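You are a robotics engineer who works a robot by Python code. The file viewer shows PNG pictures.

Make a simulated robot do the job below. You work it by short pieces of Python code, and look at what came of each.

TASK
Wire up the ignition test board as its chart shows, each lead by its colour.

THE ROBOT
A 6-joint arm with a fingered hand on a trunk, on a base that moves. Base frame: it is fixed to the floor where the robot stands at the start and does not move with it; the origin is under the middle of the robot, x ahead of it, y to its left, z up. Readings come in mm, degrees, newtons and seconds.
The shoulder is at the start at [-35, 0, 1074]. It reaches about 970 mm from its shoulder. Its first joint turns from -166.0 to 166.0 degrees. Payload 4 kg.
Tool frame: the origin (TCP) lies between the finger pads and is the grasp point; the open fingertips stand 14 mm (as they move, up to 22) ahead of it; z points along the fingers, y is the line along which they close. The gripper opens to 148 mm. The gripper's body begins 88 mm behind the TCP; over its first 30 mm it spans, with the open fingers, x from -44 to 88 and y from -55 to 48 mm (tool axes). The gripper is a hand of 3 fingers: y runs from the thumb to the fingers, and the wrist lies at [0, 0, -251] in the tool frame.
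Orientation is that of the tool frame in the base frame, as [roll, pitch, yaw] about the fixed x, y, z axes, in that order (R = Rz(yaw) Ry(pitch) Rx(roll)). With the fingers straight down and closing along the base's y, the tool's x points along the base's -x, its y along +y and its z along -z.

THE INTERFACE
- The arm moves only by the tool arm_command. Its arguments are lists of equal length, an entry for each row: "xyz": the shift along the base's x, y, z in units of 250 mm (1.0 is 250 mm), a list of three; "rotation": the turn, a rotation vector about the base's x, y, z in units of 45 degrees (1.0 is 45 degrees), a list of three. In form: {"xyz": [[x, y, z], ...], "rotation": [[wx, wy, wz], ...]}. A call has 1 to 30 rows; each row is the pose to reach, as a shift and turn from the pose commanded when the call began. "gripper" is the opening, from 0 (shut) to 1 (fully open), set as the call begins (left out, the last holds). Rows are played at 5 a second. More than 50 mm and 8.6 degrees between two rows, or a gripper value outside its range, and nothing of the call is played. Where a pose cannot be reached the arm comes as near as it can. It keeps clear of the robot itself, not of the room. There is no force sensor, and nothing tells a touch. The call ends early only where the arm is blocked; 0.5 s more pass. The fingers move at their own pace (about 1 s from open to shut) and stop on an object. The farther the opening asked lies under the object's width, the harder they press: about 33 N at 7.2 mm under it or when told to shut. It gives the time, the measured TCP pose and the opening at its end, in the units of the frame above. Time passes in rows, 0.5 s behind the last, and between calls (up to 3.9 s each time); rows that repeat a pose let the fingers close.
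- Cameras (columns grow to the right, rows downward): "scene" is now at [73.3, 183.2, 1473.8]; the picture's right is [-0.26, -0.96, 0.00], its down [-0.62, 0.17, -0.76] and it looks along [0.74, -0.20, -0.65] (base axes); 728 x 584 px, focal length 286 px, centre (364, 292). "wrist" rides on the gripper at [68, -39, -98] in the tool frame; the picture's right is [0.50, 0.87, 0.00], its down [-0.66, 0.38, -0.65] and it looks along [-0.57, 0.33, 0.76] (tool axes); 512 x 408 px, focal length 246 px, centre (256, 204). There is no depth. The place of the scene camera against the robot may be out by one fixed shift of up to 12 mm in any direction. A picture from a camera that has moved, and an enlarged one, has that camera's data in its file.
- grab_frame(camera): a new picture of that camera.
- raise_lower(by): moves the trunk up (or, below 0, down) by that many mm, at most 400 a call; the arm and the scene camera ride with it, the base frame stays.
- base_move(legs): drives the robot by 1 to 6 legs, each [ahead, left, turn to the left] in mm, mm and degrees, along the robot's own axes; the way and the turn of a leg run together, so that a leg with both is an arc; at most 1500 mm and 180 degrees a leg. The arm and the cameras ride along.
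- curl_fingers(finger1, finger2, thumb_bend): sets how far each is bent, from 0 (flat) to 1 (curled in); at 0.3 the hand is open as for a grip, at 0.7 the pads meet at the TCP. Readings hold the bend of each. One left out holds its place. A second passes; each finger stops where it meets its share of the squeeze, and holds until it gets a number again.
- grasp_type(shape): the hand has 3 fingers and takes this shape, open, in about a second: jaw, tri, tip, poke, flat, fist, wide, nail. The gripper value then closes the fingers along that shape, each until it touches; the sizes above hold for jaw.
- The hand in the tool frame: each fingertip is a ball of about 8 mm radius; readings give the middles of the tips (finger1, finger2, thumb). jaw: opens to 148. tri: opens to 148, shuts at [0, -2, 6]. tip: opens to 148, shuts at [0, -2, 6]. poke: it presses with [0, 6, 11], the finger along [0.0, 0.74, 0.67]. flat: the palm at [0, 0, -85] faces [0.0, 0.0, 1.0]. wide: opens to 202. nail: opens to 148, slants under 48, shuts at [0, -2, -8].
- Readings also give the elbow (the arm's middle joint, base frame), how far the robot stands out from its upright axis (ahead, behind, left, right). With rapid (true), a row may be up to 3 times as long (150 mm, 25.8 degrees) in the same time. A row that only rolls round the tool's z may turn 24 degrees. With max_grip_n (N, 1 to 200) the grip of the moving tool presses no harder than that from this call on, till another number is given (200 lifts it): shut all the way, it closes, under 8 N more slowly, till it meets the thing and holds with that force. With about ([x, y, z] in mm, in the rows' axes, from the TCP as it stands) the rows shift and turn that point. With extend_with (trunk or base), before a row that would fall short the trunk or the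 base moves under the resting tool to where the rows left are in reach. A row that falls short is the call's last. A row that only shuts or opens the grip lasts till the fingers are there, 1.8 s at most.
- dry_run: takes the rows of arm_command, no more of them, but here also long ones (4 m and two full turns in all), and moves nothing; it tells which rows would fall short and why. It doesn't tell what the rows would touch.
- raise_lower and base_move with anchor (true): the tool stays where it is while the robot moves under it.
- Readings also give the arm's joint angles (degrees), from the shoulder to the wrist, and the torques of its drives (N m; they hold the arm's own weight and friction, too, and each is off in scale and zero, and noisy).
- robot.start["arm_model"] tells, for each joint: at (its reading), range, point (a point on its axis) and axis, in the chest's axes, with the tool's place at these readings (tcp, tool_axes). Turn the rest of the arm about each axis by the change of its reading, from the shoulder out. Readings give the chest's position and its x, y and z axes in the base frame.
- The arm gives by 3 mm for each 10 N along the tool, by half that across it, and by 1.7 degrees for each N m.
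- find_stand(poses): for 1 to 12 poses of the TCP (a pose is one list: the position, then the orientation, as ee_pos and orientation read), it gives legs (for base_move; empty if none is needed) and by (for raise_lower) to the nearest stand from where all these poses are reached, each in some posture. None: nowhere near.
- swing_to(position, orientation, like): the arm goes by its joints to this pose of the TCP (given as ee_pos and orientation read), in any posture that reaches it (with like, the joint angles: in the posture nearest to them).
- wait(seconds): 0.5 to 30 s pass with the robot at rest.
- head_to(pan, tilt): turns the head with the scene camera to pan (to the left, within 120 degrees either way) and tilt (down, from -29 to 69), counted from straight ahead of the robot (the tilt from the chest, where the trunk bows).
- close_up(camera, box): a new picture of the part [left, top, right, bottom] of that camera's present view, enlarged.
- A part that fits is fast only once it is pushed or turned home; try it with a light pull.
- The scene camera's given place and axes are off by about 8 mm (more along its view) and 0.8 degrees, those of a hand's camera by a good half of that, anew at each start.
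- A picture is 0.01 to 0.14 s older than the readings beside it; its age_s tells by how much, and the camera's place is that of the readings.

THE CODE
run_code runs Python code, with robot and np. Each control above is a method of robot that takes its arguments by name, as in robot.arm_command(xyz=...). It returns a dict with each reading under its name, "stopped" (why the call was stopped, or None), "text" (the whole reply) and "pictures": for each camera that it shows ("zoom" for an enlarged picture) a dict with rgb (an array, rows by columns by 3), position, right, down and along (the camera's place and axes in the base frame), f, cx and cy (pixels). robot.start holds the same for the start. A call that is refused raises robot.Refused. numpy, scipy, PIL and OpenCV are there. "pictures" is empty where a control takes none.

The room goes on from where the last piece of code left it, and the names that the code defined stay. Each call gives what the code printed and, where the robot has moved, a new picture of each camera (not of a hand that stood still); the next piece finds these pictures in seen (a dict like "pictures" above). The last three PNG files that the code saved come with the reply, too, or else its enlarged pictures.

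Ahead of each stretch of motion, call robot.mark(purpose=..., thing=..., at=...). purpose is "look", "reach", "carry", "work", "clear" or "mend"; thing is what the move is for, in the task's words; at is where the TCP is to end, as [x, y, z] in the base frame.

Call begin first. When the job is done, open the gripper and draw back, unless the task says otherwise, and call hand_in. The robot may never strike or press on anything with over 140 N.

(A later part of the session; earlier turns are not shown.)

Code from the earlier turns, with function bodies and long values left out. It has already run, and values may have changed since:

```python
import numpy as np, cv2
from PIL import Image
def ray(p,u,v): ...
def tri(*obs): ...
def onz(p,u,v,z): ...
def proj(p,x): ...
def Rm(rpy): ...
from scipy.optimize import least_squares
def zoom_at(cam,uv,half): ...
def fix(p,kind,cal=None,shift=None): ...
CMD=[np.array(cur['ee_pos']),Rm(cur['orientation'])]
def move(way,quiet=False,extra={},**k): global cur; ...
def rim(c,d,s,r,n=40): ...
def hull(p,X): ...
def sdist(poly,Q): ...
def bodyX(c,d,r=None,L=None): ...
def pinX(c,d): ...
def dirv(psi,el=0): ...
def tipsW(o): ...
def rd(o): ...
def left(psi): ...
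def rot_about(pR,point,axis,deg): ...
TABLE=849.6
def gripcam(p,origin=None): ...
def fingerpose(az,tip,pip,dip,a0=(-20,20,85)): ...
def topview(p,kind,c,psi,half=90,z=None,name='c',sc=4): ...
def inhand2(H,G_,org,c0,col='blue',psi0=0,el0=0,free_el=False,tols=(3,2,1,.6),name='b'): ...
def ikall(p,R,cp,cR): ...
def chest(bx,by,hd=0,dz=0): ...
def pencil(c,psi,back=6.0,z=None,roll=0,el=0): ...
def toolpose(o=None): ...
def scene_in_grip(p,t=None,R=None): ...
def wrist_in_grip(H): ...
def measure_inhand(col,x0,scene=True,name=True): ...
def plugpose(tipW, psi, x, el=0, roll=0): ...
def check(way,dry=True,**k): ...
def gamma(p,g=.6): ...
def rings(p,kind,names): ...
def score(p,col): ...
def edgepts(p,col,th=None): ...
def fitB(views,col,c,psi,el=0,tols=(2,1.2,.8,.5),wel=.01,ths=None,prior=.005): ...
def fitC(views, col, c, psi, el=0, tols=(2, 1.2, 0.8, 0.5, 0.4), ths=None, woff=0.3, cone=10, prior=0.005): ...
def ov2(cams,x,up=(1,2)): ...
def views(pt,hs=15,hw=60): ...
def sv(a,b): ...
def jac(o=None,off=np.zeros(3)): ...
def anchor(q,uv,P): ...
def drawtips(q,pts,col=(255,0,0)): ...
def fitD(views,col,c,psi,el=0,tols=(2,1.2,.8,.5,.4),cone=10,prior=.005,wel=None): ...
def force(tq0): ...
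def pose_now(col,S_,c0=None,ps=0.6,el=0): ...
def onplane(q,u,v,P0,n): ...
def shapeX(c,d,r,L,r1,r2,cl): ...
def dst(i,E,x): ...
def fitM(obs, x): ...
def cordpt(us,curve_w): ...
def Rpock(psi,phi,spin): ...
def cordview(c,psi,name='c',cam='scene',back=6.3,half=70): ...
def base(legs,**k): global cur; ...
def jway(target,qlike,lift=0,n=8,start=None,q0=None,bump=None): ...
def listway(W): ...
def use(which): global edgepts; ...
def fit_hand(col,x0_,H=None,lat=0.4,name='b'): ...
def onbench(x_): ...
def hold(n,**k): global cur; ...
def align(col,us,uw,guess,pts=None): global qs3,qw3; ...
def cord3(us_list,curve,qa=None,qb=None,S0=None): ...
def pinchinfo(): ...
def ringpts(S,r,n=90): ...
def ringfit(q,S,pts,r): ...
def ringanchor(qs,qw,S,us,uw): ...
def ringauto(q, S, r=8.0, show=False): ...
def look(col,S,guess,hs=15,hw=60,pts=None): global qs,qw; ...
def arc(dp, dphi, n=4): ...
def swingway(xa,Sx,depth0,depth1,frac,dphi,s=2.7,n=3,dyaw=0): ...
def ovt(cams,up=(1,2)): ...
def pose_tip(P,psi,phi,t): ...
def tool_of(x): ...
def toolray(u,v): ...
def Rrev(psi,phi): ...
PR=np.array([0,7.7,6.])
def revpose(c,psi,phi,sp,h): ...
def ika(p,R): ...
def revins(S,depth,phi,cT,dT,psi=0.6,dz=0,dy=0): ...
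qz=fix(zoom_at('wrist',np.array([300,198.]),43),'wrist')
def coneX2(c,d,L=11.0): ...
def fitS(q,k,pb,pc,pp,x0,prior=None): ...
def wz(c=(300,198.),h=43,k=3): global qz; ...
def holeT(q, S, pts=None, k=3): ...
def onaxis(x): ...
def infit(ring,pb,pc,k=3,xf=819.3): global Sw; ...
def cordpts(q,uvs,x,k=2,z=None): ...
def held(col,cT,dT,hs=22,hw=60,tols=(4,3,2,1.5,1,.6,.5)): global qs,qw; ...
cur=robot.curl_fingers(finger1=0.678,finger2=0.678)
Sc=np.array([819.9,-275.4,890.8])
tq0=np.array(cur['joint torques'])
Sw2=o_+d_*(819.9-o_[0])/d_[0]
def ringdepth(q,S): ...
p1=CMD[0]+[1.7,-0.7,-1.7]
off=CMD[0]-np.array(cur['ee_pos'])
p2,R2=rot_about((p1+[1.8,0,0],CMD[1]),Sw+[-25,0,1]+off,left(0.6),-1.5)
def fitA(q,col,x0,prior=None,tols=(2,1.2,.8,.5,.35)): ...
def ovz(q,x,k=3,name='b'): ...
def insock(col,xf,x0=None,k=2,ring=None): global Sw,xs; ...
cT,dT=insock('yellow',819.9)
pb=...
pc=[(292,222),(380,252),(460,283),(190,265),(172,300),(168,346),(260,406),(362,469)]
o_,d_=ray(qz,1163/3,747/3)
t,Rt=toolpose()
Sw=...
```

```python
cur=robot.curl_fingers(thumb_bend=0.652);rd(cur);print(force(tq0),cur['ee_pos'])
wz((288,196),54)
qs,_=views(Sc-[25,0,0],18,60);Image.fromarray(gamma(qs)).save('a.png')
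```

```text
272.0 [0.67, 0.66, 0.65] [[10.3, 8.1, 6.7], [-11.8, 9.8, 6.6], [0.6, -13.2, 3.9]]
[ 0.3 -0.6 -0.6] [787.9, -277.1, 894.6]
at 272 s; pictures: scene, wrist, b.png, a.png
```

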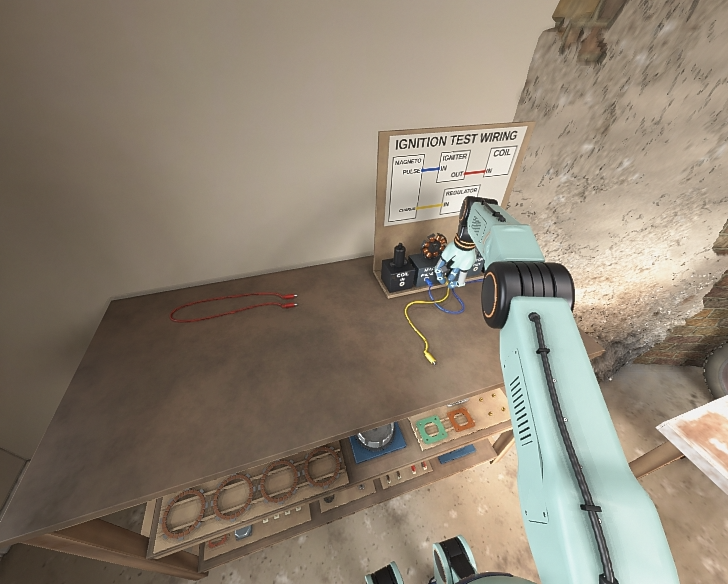

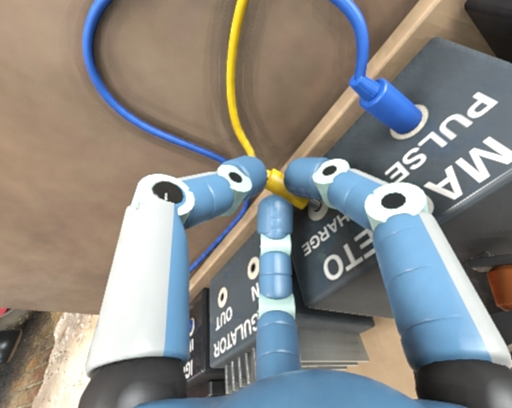

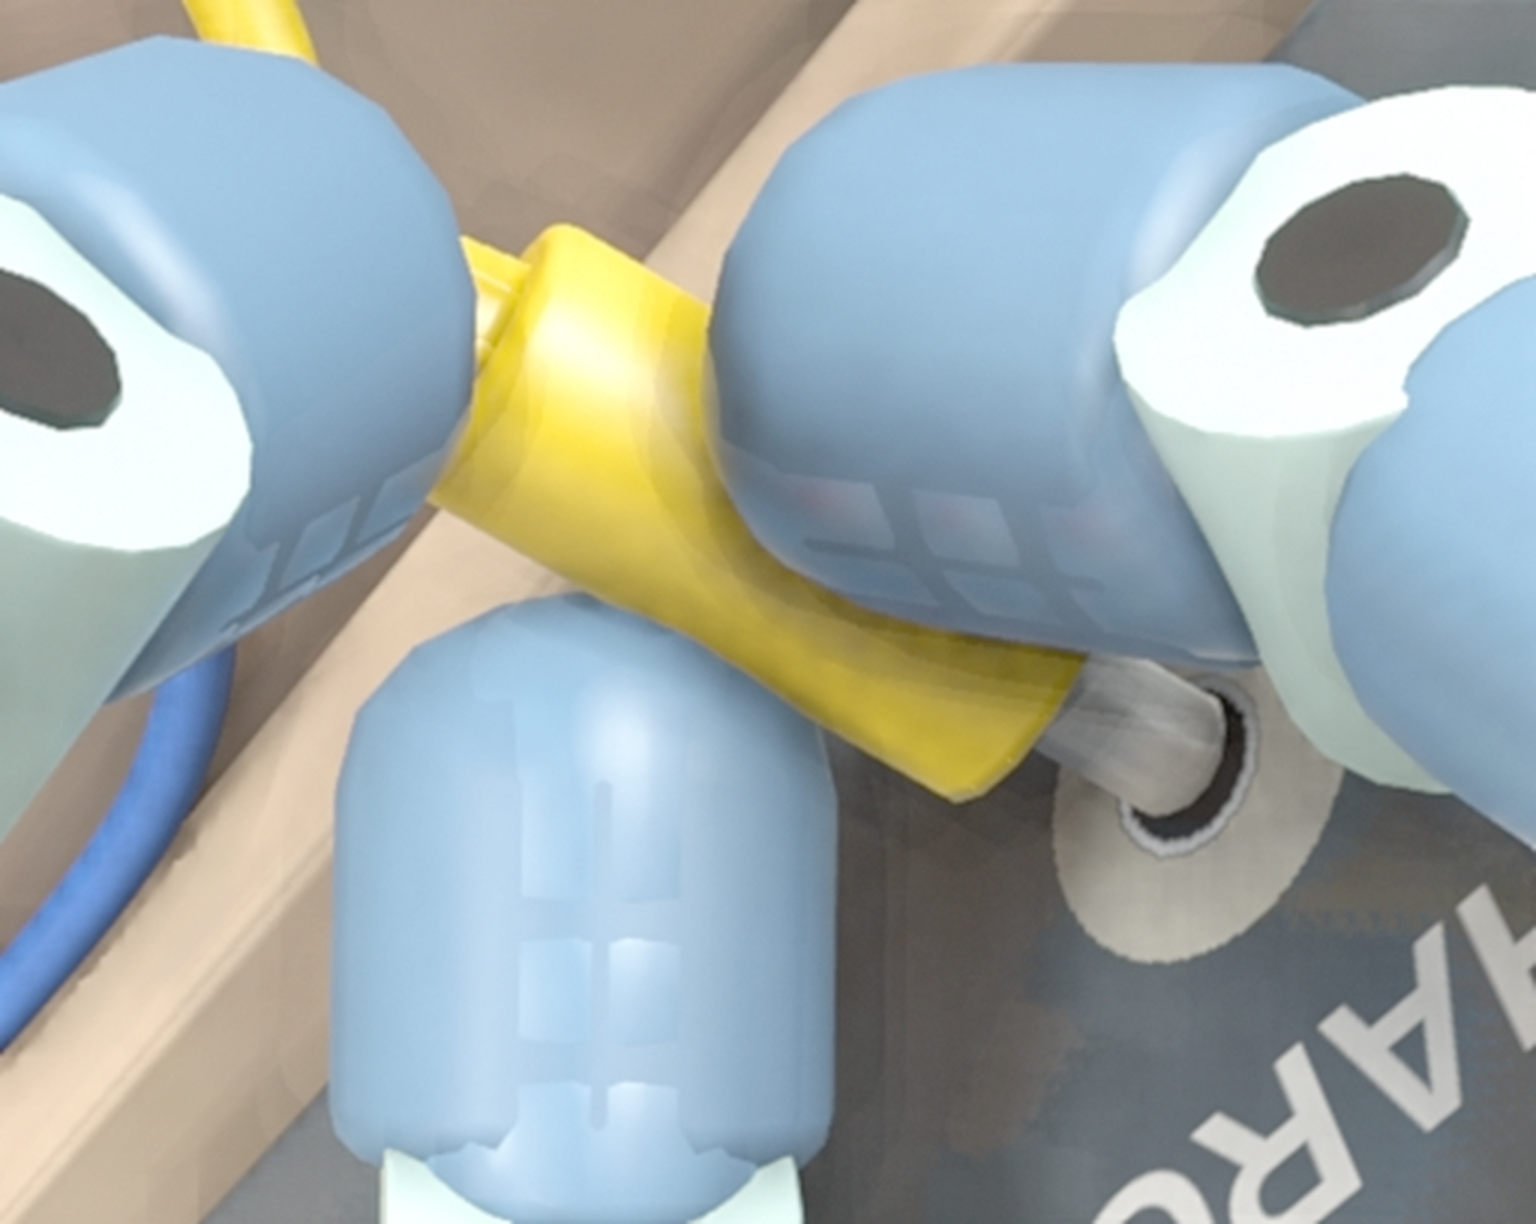

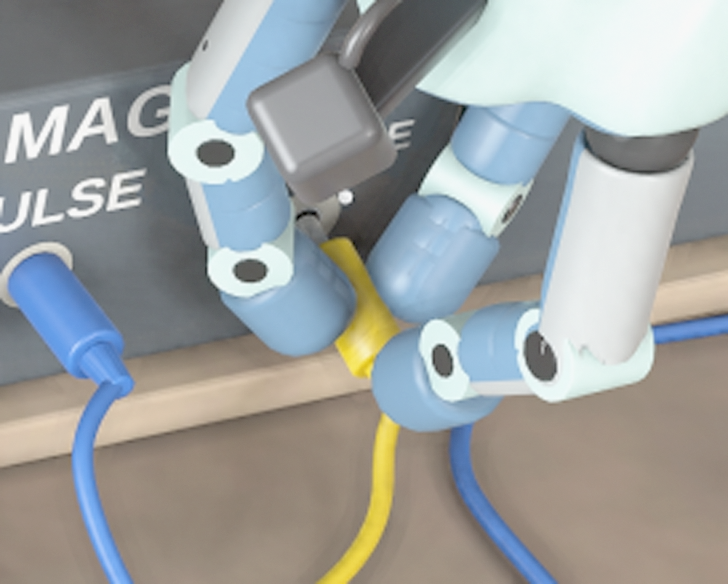

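```python
pb=[(530,262),(548,232),(570,225),(640,265),(708,304),(428,497),(560,574),(700,652),(830,727),(950,800),(985,791),(1020,762),(1055,712),(1085,660)]
pc=[(465,236),(528,265)]
o_,d_=ray(qz,1189/3,766/3);t,Rt=toolpose()
for xf in (819.9,821):
  Sw=o_+d_*(xf-o_[0])/d_[0]
  for pr in (onaxis,None):
    x,fu=fitS(qz,3,pb,pc,[],np.r_[Sw-22*dirv(0,25),0,25],prior=pr);d=dirv(x[3],x[4])
    print(xf,x,np.sqrt((fu**2).mean()).round(3),'tip-S',x[:3]+22.2*d-Sw,'tool',Rt.T@(x[:3]-t),'cone end',Rt.T@(x[:3]-24*d-t))
x,fu=fitS(qz,3,pb,pc,[],np.r_[Sw-22*dirv(0,25),0,25],prior=onaxis);ovz(qz,x,2);print(tipsW(cur)-Sw)
```

```text
819.9 [ 799.71 -275.53  885.45    3.34   18.74] 0.143 tip-S [0.8  0.02 0.36] tool [ 1.13 10.19 10.97] cone end [  0.74 -13.49  14.83]
819.9 [ 798.68 -274.65  886.71    8.94   26.34] 0.048 tip-S [-1.57  2.77  4.33] tool [2.04 9.42 9.57] cone end [ -0.4  -13.41  16.56]
821 [ 799.82 -275.6   885.37    1.48   15.7 ] 0.194 tip-S [ 0.19 -0.05  0.21] tool [ 1.05 10.29 11.07] cone end [  1.41 -13.57  13.66]
821 [ 798.53 -274.53  886.88    9.26   26.81] 0.047 tip-S [-2.92  3.66  5.72] tool [2.17 9.3  9.38] cone end [ -0.39 -13.46  16.55]
[[-24.43   8.54  -1.88]
 [-21.88 -13.48  -1.42]
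 [-45.49  -2.02  -2.6 ]]
at 272 s; pictures: b.png
```

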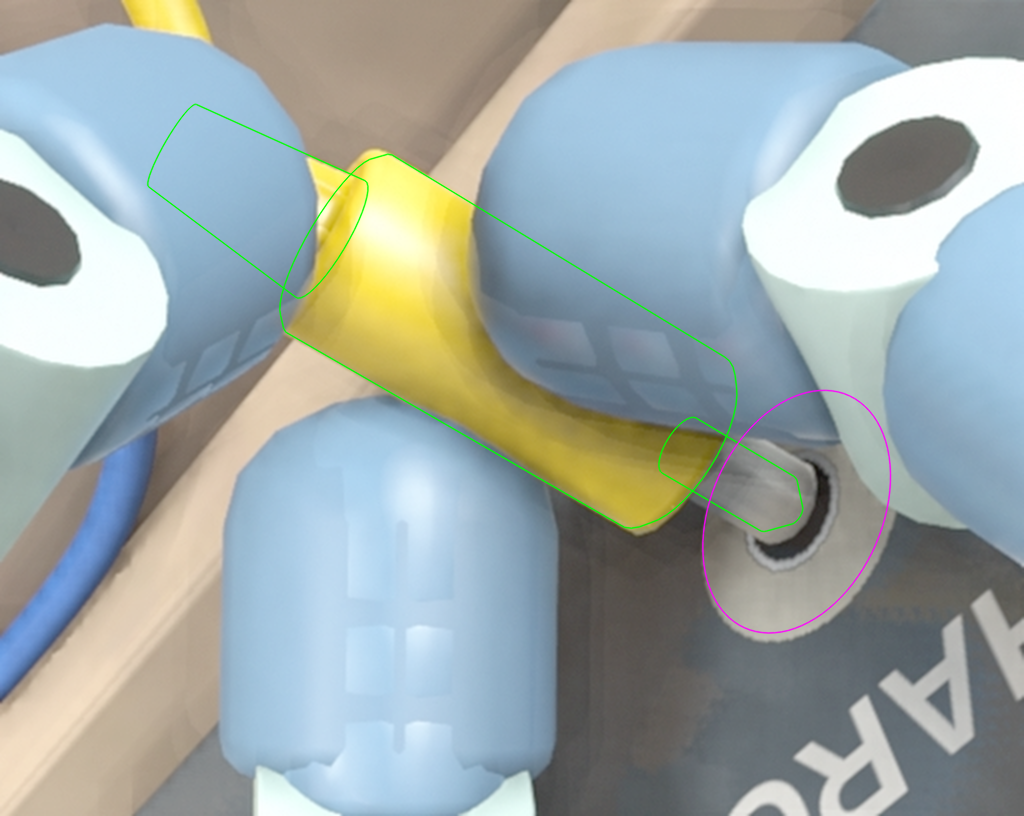

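```python
fs_=robot.grab_frame(camera='scene')['pictures']['scene'];f2=fix(fs_,'scene')
z=zoom_at('scene',proj(f2,np.array([670,-220,856.])),70)
im=topview(z,'scene',np.array([680,-240,0.]),0,half=150,name='c',sc=3)
```

```text
at 272 s; pictures: c.png
```

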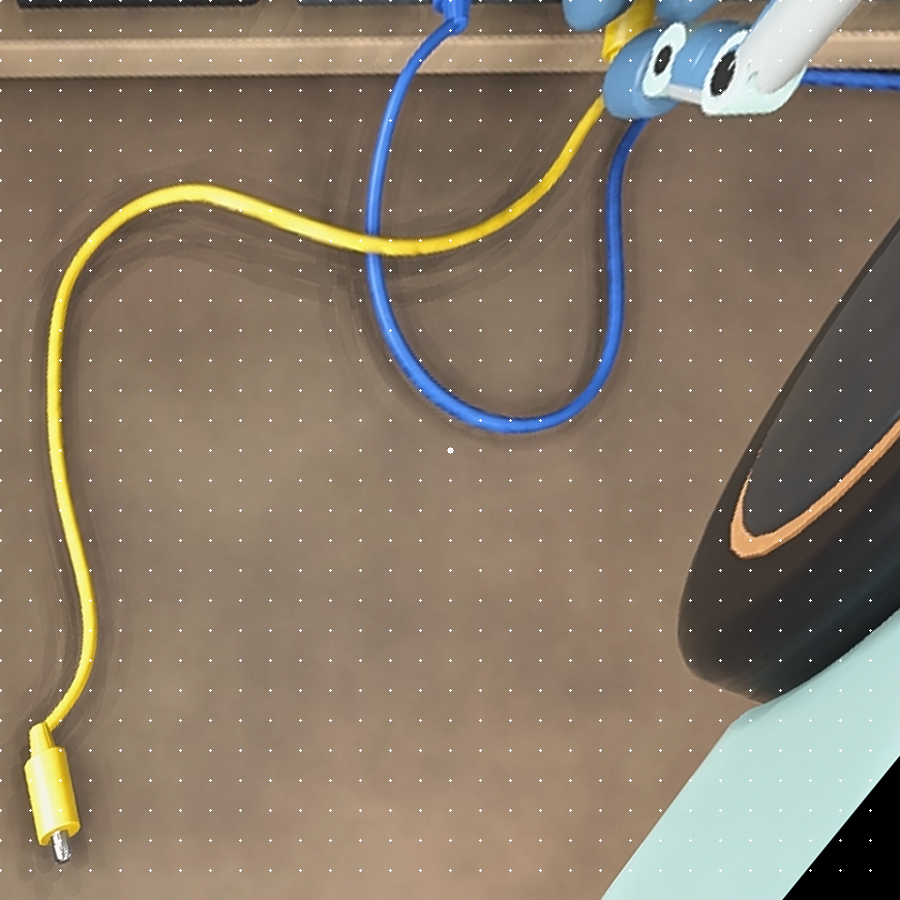

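```python
pd,Rd=revpose(np.array([742,-260.]),-4,-5,-3,11.5)
robot.mark(purpose='mend',thing='first yellow plug: lay it down to grip it anew',at=list(map(float,pd)))
o=move([(CMD[0]+[-14,0,0],CMD[1]),(pd+[4,-2,16],Rd)],step=12,astep=4)
o=base([[90,-65,0]],anchor=True)
CMD[0]=np.array(cur['ee_pos'])-[-0.3,-1.2,-0.3];CMD[1]=Rm(cur['orientation'])
wz((288,196),70,2)
```

```text
t 273.9 pos [736.2, -261.8, 883.5] err [ 0.32 -0.51 -0.25] aerr [-0.2   0.01 -0.1 ] 
 q [23.1, 61.8, 0.0, 30.2, 2.0, 83.7, -18.9] tips [[12.0, 7.1, 5.1], [-12.0, 6.9, 6.0], [0.0, -18.5, 5.7]] [0.67, 0.67, 0.65] base [134.8, 10.2, 0.4] chest [68.0, 7.4, 1079.8]
stopped stopped in leg 1: the robot was blocked (the scanner: something stands in the base's way); the commanded pose is now the measured one base [200.5 -43.6   0.4] ee [734.3, -262.9, 882.5] err [-1.58 -1.61 -1.25] aerr [-0.2   0.01 -0.1 ] [21.4, 42.0, 0.0, 70.3, 2.1, 63.4, -17.9] [135.6, -42.1, 1079.1]
at 279 s; pictures: scene, wrist, b.png
```

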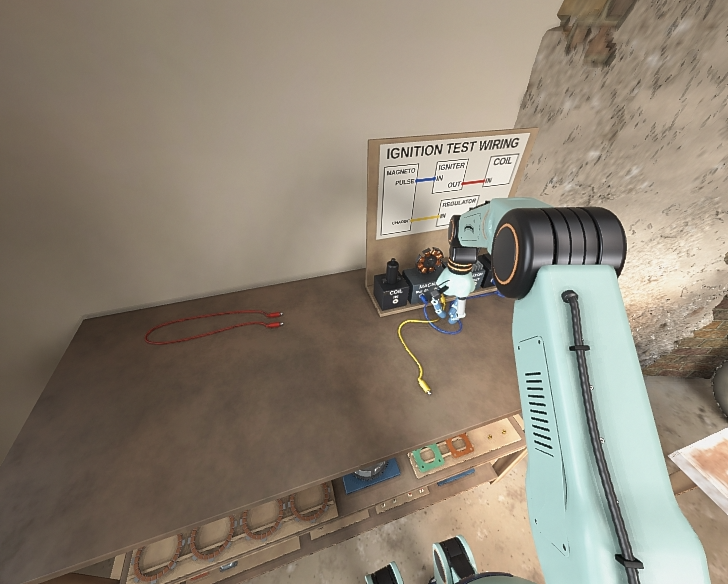

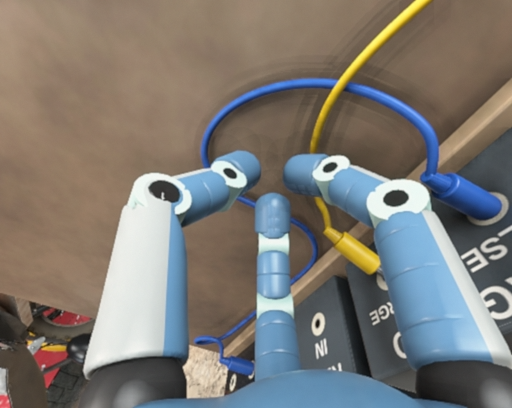

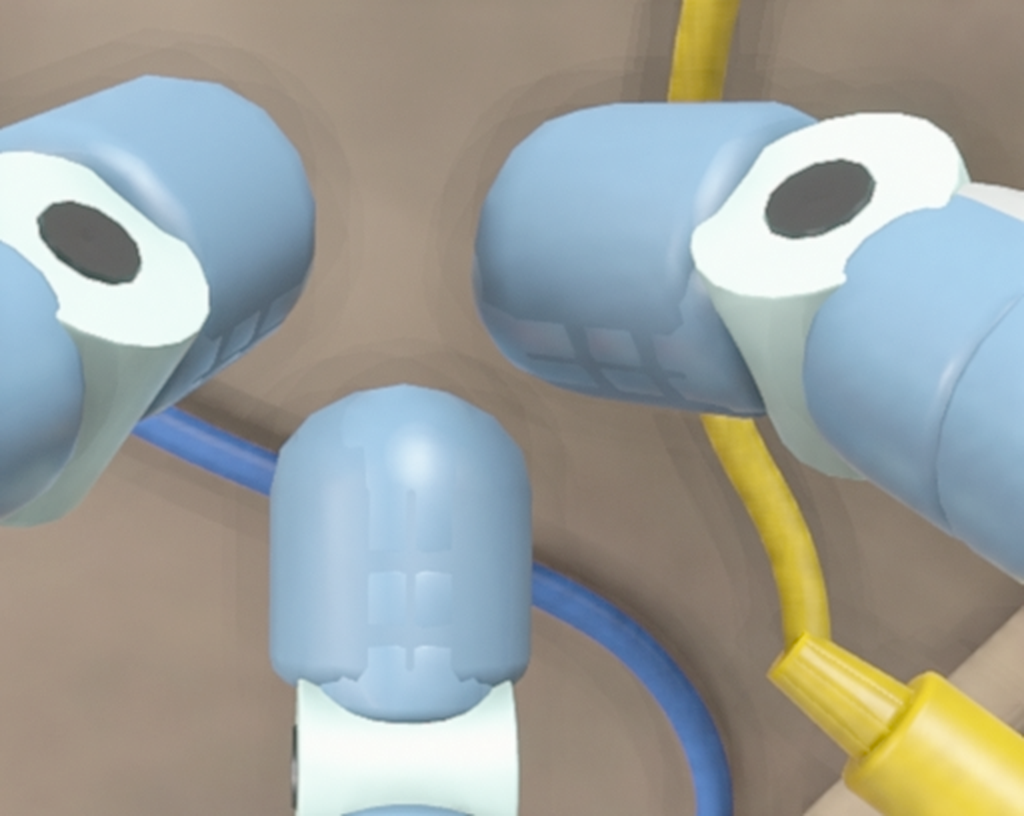

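```python
qs,qw=views(Sc-[18,0,8],18,50);sv(qs,qw);print(proj(qs,Sc),proj(qw,Sc)*2,qs['position'],qw['position'])
```

```text
[324.75 199.41] [790.47 620.92] [ 268.06  138.53 1461.4 ] [ 699.16 -194.78  987.01]
at 279 s; pictures: a.png, b.png
```

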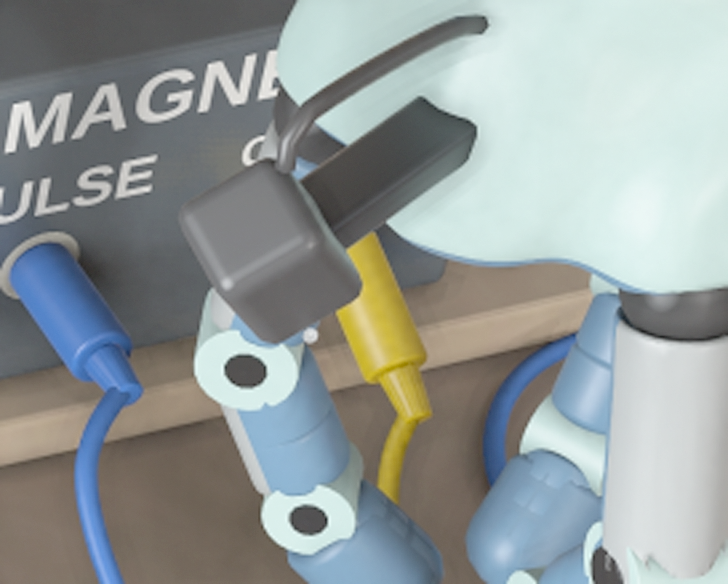

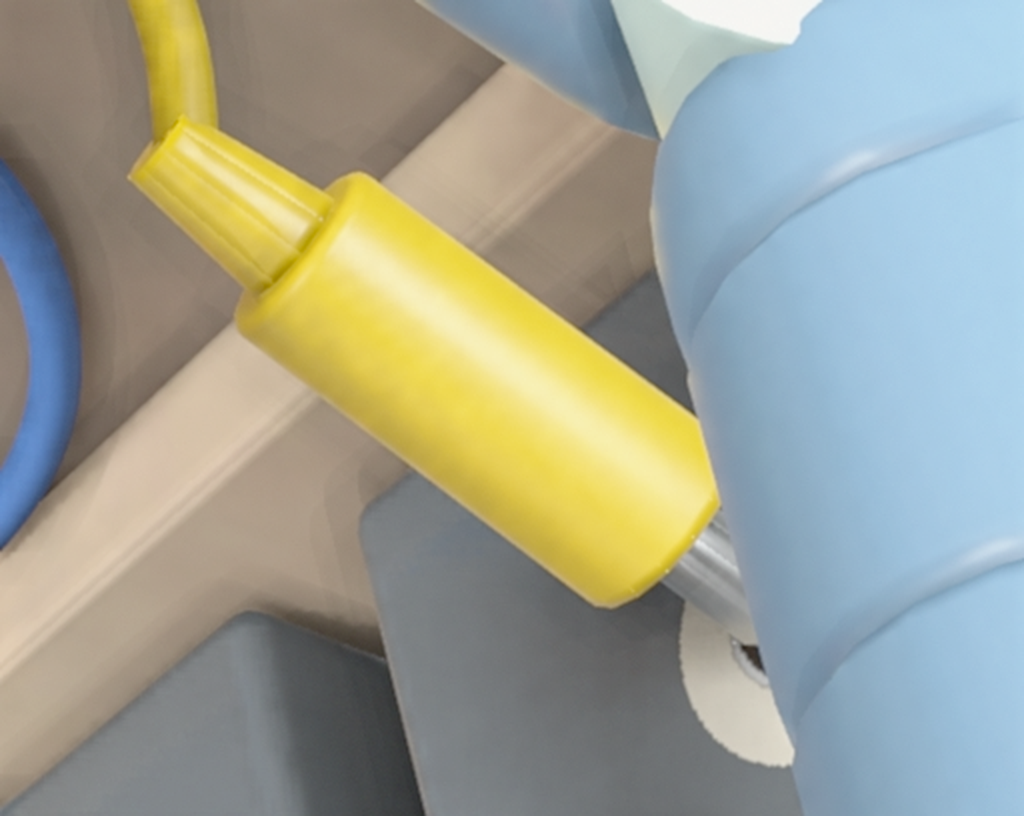

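```python
pb=[(328,190),(345,175),(362,172),(480,260),(600,347),(697,419),(243,292),(235,315),(241,334),(360,423),(480,514),(595,604),(615,606),(650,590),(690,548),(718,508)]
pc=[(220,131),(270,160),(325,190),(180,118),(150,147),(129,177),(185,233),(242,290)]
b=ringfit(qw,Sc,np.array([(684,605),(679,650),(687,695),(710,735),(745,759),(790,766)],float)/2,8.15);print(b[0]*2,b[1])
o_,d_=ray(qw,*b[0]);t,Rt=toolpose()
for xf in (817.5,819,820.5):
  Sw=o_+d_*(xf-o_[0])/d_[0]
  x,fu=fitS(qw,2,pb,pc,[],np.r_[Sw-22*dirv(0,25),0,25],prior=onaxis);d=dirv(x[3],x[4])
  print(Sw,x,np.sqrt((fu**2).mean()).round(3),'tip-S',x[:3]+22.2*d-Sw)
x,fu=fitS(qw,2,pb,pc,[],x);print('free',x,np.sqrt((fu**2).mean()).round(3),x[:3]+22.2*dirv(x[3],x[4]))
print(proj(qs,x[:3]-24*dirv(x[3],x[4])))
for uv,uw in [((413,414),(155,148)),((392,480),(172,20))]: print(tri((qs,*uv),(qw,uw[0]/2,uw[1]/2)))
```

```text
[787.45 626.27] [0.2 0.4 0.4 0.5 0.2 0.4]
[ 817.5  -274.11  892.89] [ 799.34 -275.34  882.3     4.79   29.8 ] 0.246 tip-S [1.03 0.38 0.44]
[ 819.   -275.11  891.7 ] [ 799.73 -275.66  881.9     2.45   26.66] 0.252 tip-S [0.55 0.3  0.17]
[ 820.5  -276.12  890.5 ] [ 799.61 -275.57  882.08   -0.81   21.84] 0.268 tip-S [-0.28  0.26 -0.17]
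free [ 799.13 -275.1   882.5     5.95   30.78] 0.241 [ 818.1  -273.12  893.86]
[420.07 421.64]
(array([ 774.97, -272.44,  877.13]), [0.3, 0.3])
(array([ 800.01, -292.76,  830.44]), [0.8, 0.8])
at 279 s; pictures: none, as the robot has not moved
```

```python
xh_=np.array([799.6,-275.5,882.0,2,26]);dh=dirv(2,26);nh=np.array([-dh[2],0,dh[0]])
Ph=xh_[:3]-4.5*dh+3*nh;Rh=Rrev(1.5,30);ph=Ph-Rh@PR-np.array([-0.3,-1.2,-0.3])
robot.mark(purpose='mend',thing='first yellow plug hanging in MAGNETO CHARGE',at=list(map(float,ph)))
cur=robot.curl_fingers(finger1=0.632,finger2=0.632,thumb_bend=0.578);rd(cur)
w=[(CMD[0]+[12,-4,18],Rrev(-2,6)),(ph-26*Rh[:,2],Rrev(1.5,26)),(ph-11*Rh[:,2],Rh)]
check(w,step=12,astep=6,dry=False)
o=move(w,step=12,astep=6)
wz((290,190),62,2);qs,_=views(Sc-[25,0,8],20,60);Image.fromarray(gamma(qs)).save('a.png')
```

```text
279.7 [0.63, 0.63, 0.57] [[18.0, 10.5, 6.4], [-18.5, 8.9, 6.4], [0.2, -32.5, 5.8]]
q min [ 22.  31.  73.   3.  24. -67.   0.] max [ 27.  40.  95.  47.  60. -19.   0.] end [ 27.  32.  95.  47.  24. -67.   0.] maxstep 11.95731092235431
t 281.8 pos [778.4, -275.3, 893.9] err [-0.98 -0.46  0.01] aerr [-0.1 -0.  -0.3] 
 q [26.7, 32.1, 0.0, 95.0, 47.2, 23.5, -66.8] tips [[18.0, 10.5, 6.4], [-18.5, 8.9, 6.4], [0.2, -32.5, 5.8]] [0.63, 0.63, 0.57] base [200.5, -43.6, 0.4] chest [135.6, -42.1, 1079.1]
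at 282 s; pictures: scene, wrist, b.png, a.png
```

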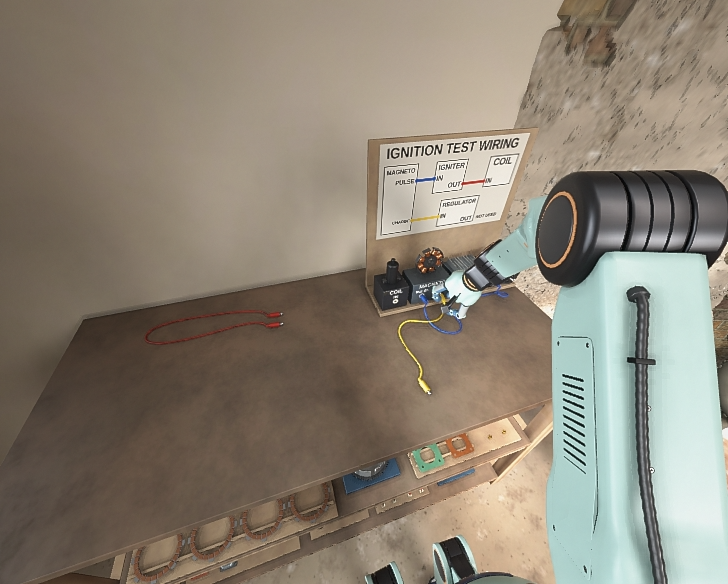

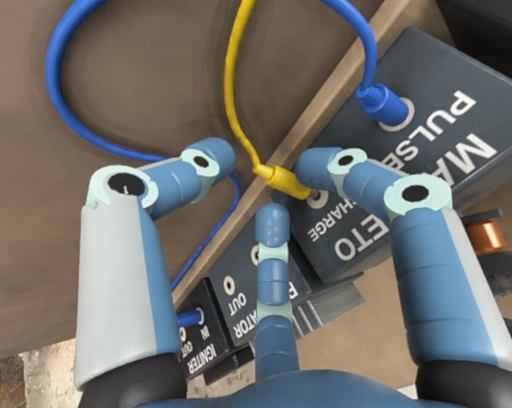

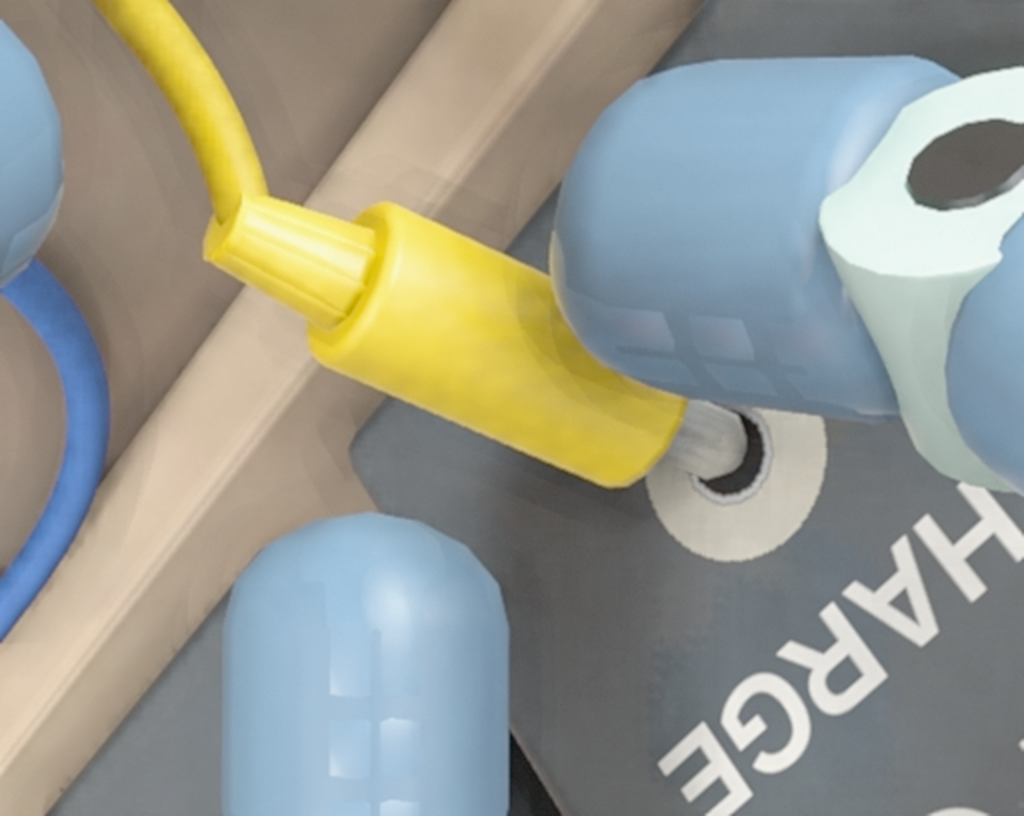

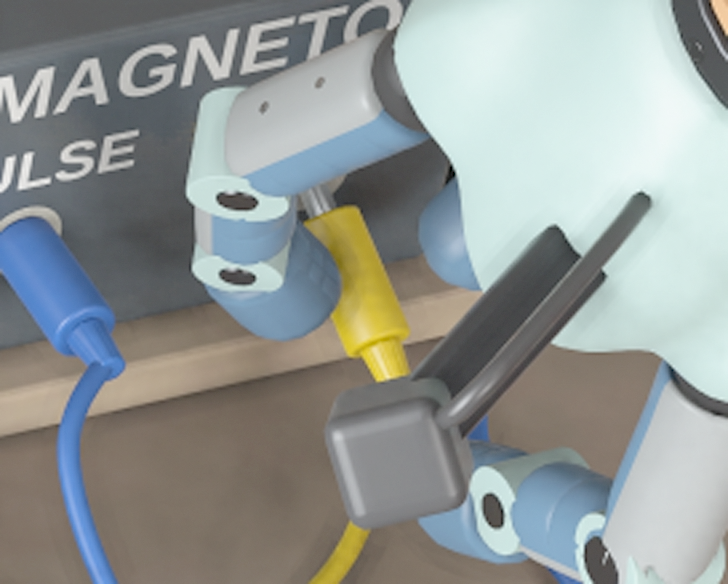

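```python
Sx,e=tri((qw,787.45/2,626.27/2),(qz,732/2,454/2));print('S two wrist views',Sx,e)
o_,d_=ray(qz,732/2,454/2);S2=o_+d_*(819.3-o_[0])/d_[0];print(S2,d_)
qw3,_=anchor(qw,(787.45/2,626.27/2),S2)
r=fitD([qz,qw3],'yellow',xh_[:3],2,26,tols=(3,2,1.2,.8,.5),cone=10.4);print(r);xw=r[0];print('tip-S',xw[:3]+22.2*dirv(xw[3],xw[4])-S2);tool_of(xw)
r=fitD([qz,qs],'yellow',xh_[:3],2,26,tols=(3,2,1.2,.8,.5),cone=10.4);print(r);tool_of(r[0])
Sw=S2;ovz(qz,xw,2)
```

```text
S two wrist views [ 817.38 -274.15  893.05] [0.1, 0.1]
[ 819.3  -275.17  892.19] [ 0.83 -0.39 -0.4 ]
(array([ 800.39, -275.94,  882.01,    4.44,   29.5 ]), 0.13, [433, 598])
tip-S [0.35 0.72 0.75]
plug in tool [-1.08 13.08 21.28] [0.05 1.   0.01] tip above bench 43.68367186494868
(array([ 797.18, -274.25,  883.68,   17.18,   43.92]), 0.22, [433, 306])
plug in tool [ 0.68 11.17 18.25] [ 0.2   0.95 -0.25] tip above bench 49.963124532575875
at 282 s; pictures: b.png
```

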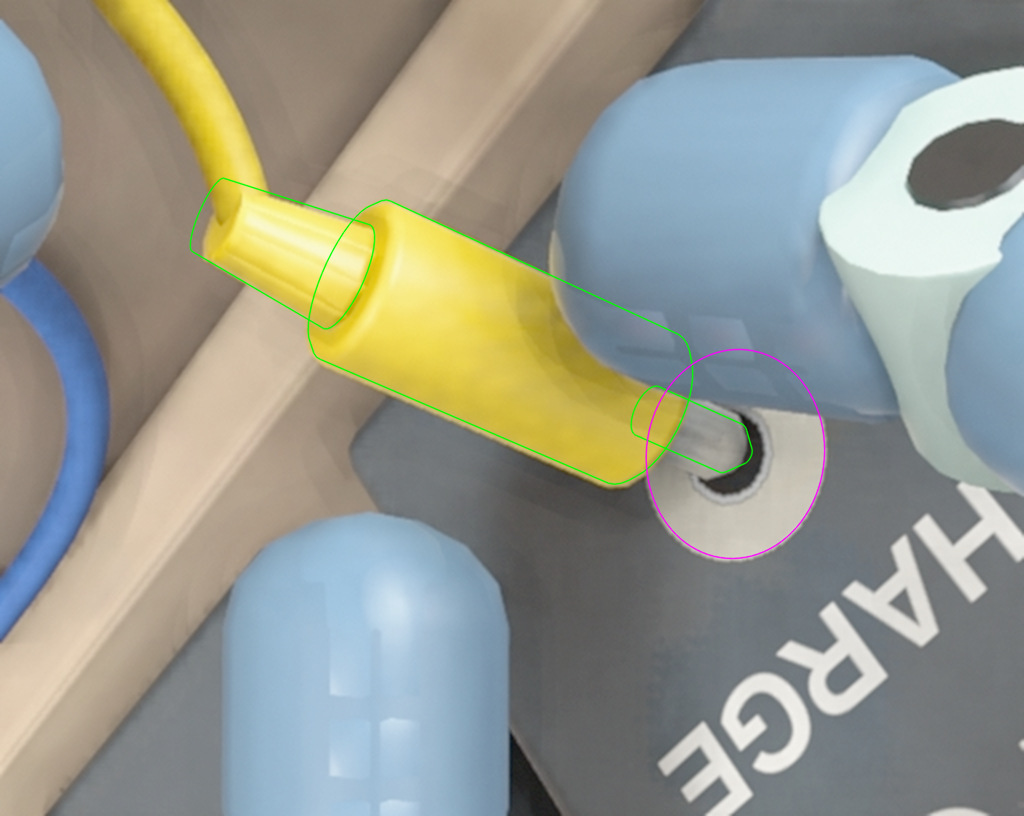

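```python
def coneX2(c,d,L=10.2): return np.vstack([rim(c,d,-13,4.0),rim(c,d,-13-L,2.75)])
p=CMD[0]+CMD[1]@np.array([-0.6,0.5,11.6])
o=move([(p,CMD[1])],step=4);tq0=np.array(cur['joint torques'])
wz((290,194),56,2)
cT=np.array([0,12.3,9.]);dT=np.array([0.05,1,0.01]);dT/=np.linalg.norm(dT)
cT,dT=insock('yellow',818.8)
```

```text
t 282.9 pos [784.2, -274.8, 884.4] err [-1.43  0.47  0.3 ] aerr [-0.1 -0.  -0.2] 
 q [26.4, 33.8, 0.0, 93.7, 47.5, 23.2, -67.0] tips [[18.0, 10.5, 6.4], [-18.5, 8.9, 6.4], [0.2, -32.5, 5.8]] [0.63, 0.63, 0.57] base [200.5, -43.6, 0.4] chest [135.7, -42.2, 1079.1]
S [ 818.8 -274.9  891.9] (55, np.float64(1.16)) plug [ 799.91 -275.9   881.83    2.93   27.86] 0.102 564 tip-S [0.71 0.04 0.27]
tips-S [[-22.7, 18.4, -7.9], [-23.3, -18.1, -8.6], [-59.8, -0.3, -28.8]] cone end [-40.08  -2.04 -21.32]
plug in tool [-1.45 12.29 10.07] [0.02 1.   0.04] tip above bench 42.9355635729338
at 283 s; pictures: scene, wrist, b.png
```

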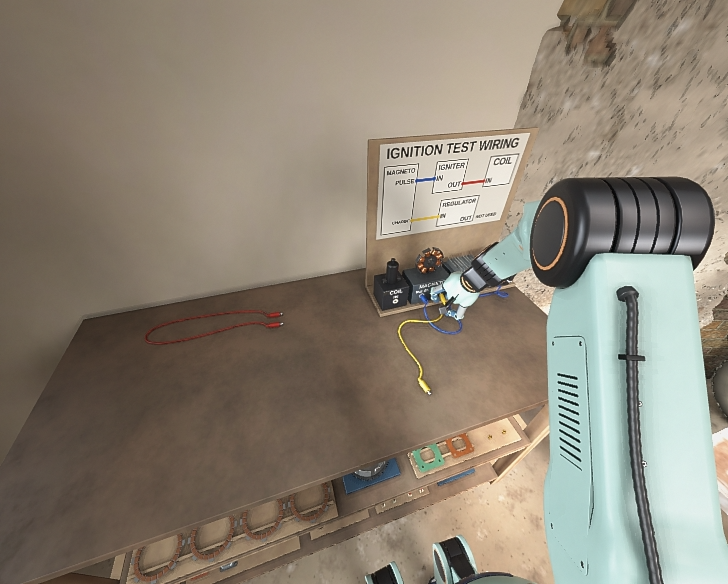

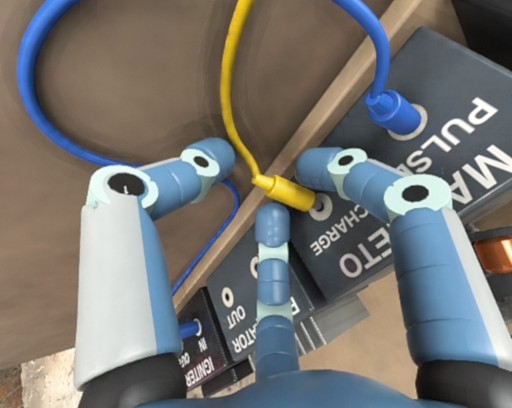

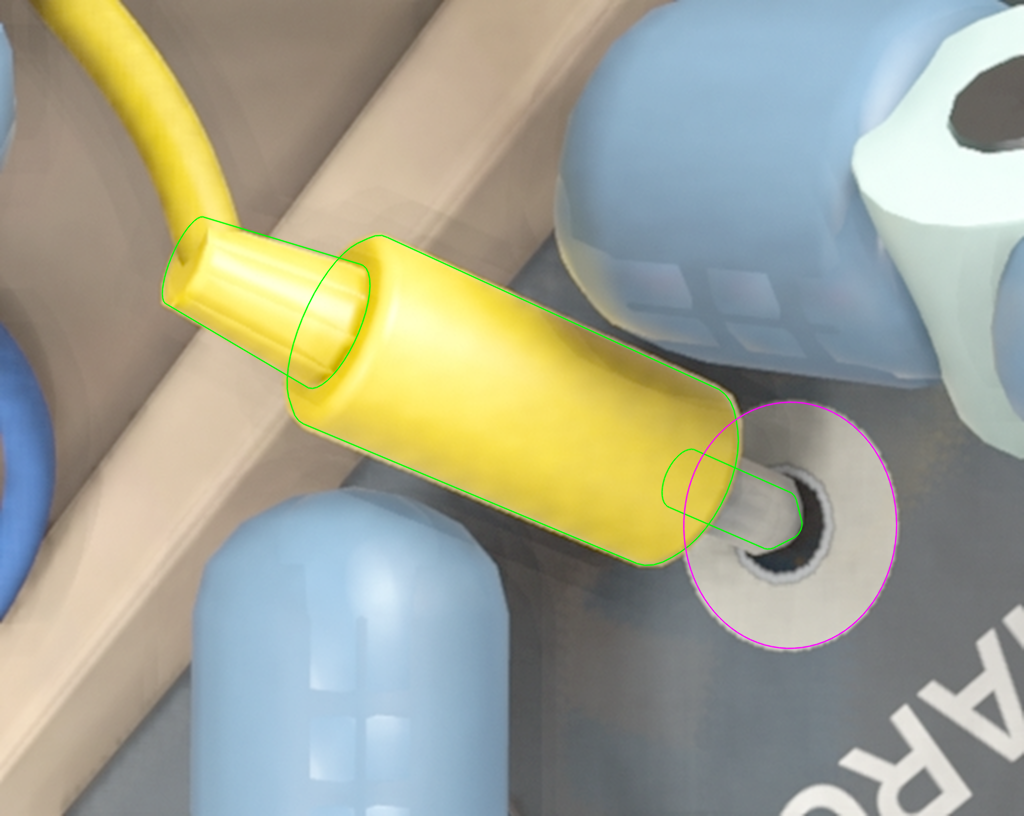

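```python
cur=robot.curl_fingers(finger1=0.678,finger2=0.678);rd(cur);print(force(tq0),cur['ee_pos'])
wz((290,194),56,2)
def inhand(col,cT,dT,zp=9.0,xp=0.0,wz_=0.6,wx=0.3,k=2,tols=(3,2,1.2,.8,.5,.35)):
    t,Rt=toolpose();d=Rt@dT;x0=np.r_[t+Rt@cT,np.degrees(np.arctan2(d[1],d[0])),np.degrees(np.arcsin(d[2]))]
    def pr(x):
        c=Rt.T@(x[:3]-t);d=Rt.T@dirv(x[3],x[4]);P=c+d*(7.5-c[1])/d[1];return [wz_*(P[2]-zp),wx*(P[0]-xp)]
    x,e,n=fitA(qz,col,x0,prior=pr,tols=tols);print('plug',x,e,n);ovz(qz,x,k);c,d=tool_of(x);print('cone end in tool',c-23.2*d);return x,c,d
xw,cT,dT=inhand('yellow',cT,dT)
b=ringauto(qz,Sw);o_,d_=ray(qz,*b[0]);Sw=o_+d_*(818.8-o_[0])/d_[0];print(Sw,'tip-S',xw[:3]+22.2*dirv(xw[3],xw[4])-Sw)
```

```text
284.2 [0.68, 0.69, 0.57] [[10.1, 6.3, 6.1], [-10.5, 5.2, 4.9], [0.2, -32.5, 5.8]]
[ 1.3  0.4 -0.7] [784.0, -274.8, 884.6]
plug [ 796.6  -279.08  886.06   -0.38   53.96] 0.201 60
plug in tool [-4.54 11.56  5.  ] [-0.02  0.91 -0.41] tip above bench 54.97340961744635
cone end in tool [-4.13 -9.64 14.42]
[ 818.8  -275.08  891.87] tip-S [-9.14 -4.09 12.14]
at 284 s; pictures: scene, wrist, b.png
```

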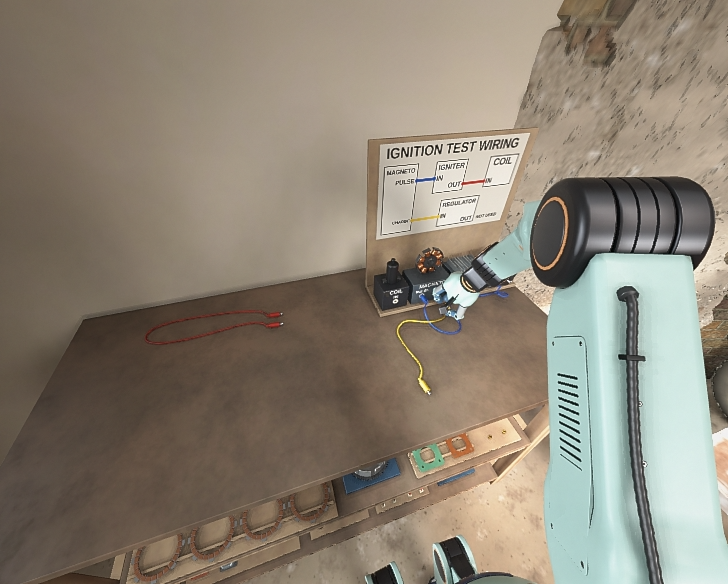

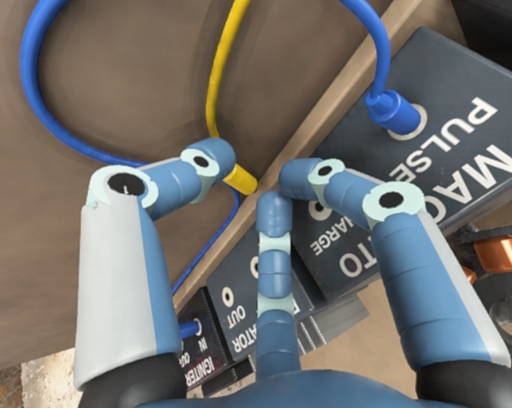

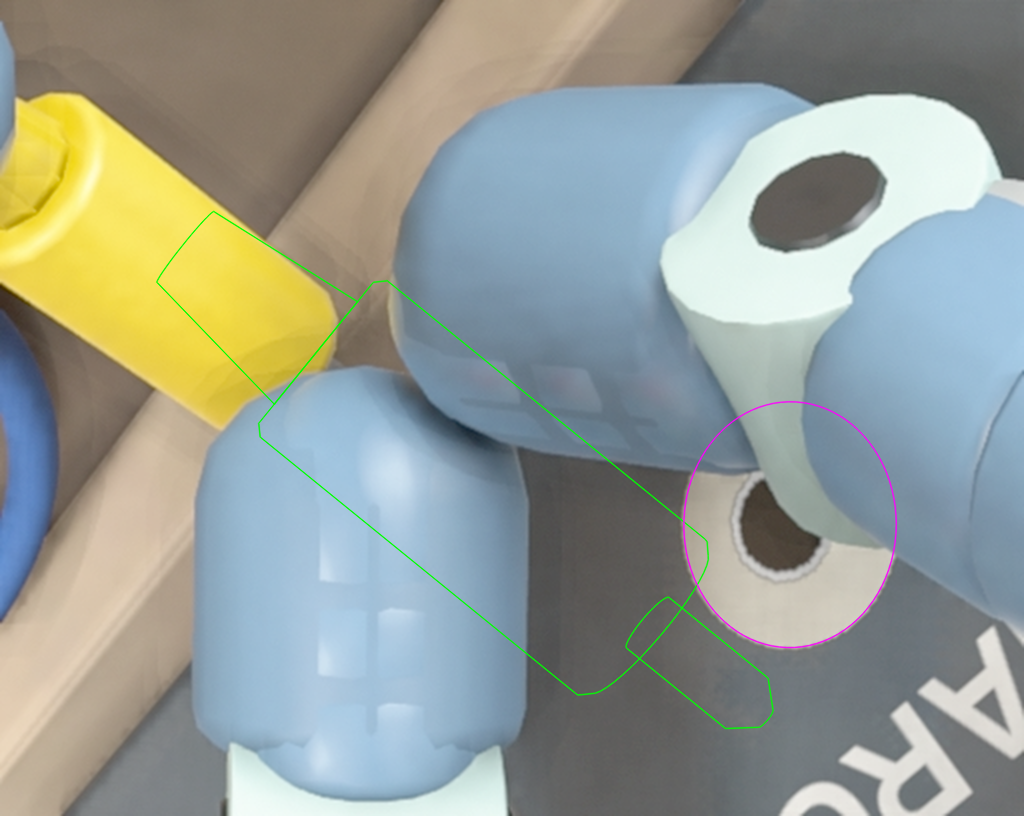

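```python
qs,qw=views(np.array([785,-278,860.]),22,62);sv(qs,qw)
```

```text
at 284 s; pictures: a.png, b.png
```

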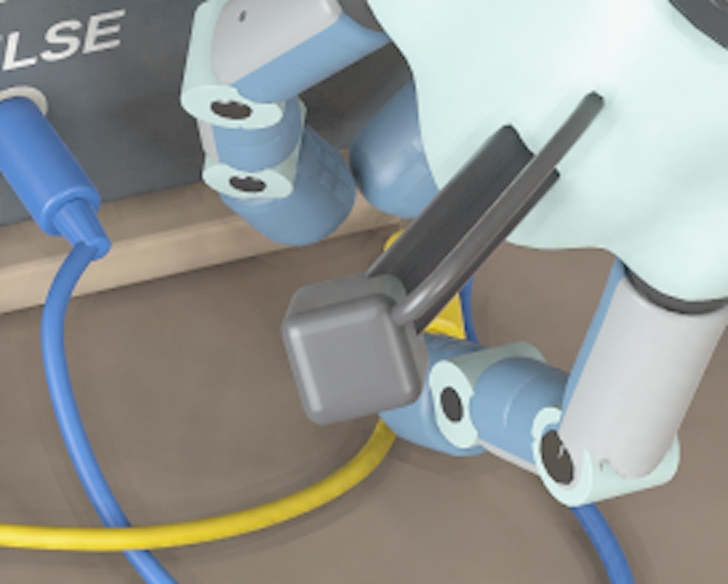

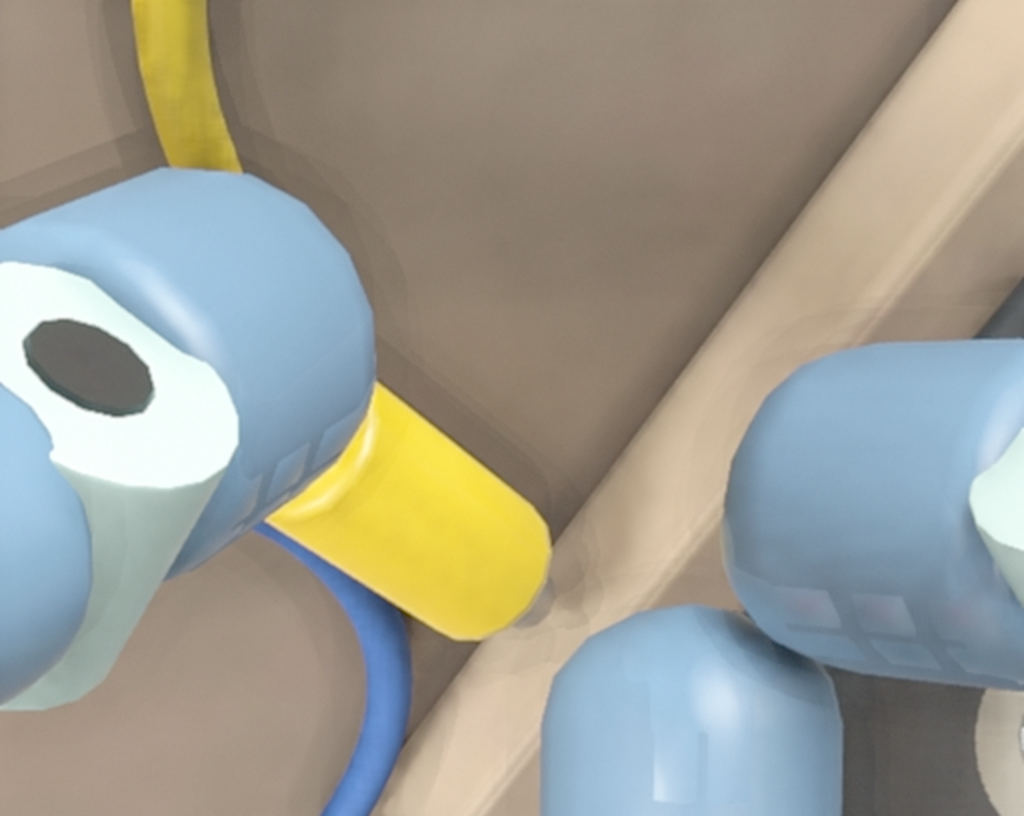

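```python
pb=[(380,381),(460,445),(535,505),(552,540),(545,580),(520,618),(480,641),(455,638),(360,580),(270,521)]
x,fu=fitS(qw,2,pb,[],[],np.array([785,-282,856,0,0.]),prior=lambda x:[x[2]-856.2,(x[4]+2)*.3]);print(x,fu.round(1))
for uv in [(265,528),(330,570),(380,620),(388,700),(345,810)]: print('blue',onz(qw,uv[0]/2,uv[1]/2,TABLE+2.3).round(1))
for uv in [(205,168),(178,80),(170,0)]: print('yellow',onz(qw,uv[0]/2,uv[1]/2,TABLE+3).round(1))
cy=x[:3].copy();psy=x[3]
pg,Rg=revpose(cy,psy,4,-5,9.8)
robot.mark(purpose='mend',thing='first yellow plug: pick it up again',at=list(map(float,pg)))
w=[(CMD[0]+[-8,0,10],Rrev(0,22)),(pg+[-6,0,32],Rrev(psy,6))]
o=move(w,step=10,astep=6,extra={'gripper':0.15})
fw=robot.grab_frame(camera='wrist')['pictures']['wrist']
topview(fw,'wrist',cy,psy,half=70,name='c',sc=6)
qs,qw=views(cy-10*dirv(psy),24,70);sv(qs,qw)
```

```text
[ 785.98 -291.63  856.26  -24.6    -1.89] [ 0.1  0.2  0.2  0.1 -0.2 -0.1  0.2  0.1  0.1  0.1  0.1  0. ]
blue [ 779.1 -298.8  851.9]
blue [ 787.3 -302.5  851.9]
blue [ 795.4 -307.6  851.9]
blue [ 802.3 -317.4  851.9]
blue [ 806.7 -332.9  851.9]
yellow [ 758.6 -269.8  852.6]
yellow [ 754.2 -264.6  852.6]
yellow [ 751.4 -260.1  852.6]
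t 286.4 pos [768.1, -285.6, 896.4] err [ 0.03  0.58 -0.45] aerr [ 0.01 -0.22  0.1 ] 
 q [23.0, 39.9, 0.0, 72.3, 4.6, 52.8, -0.4] tips [[15.1, 8.9, 5.7], [-15.4, 9.0, 6.1], [0.1, -18.9, 6.2]] [0.64, 0.64, 0.64] base [200.5, -43.6, 0.4] chest [135.8, -42.2, 1079.1]
at 286 s; pictures: scene, wrist, c.png, a.png, b.png
```

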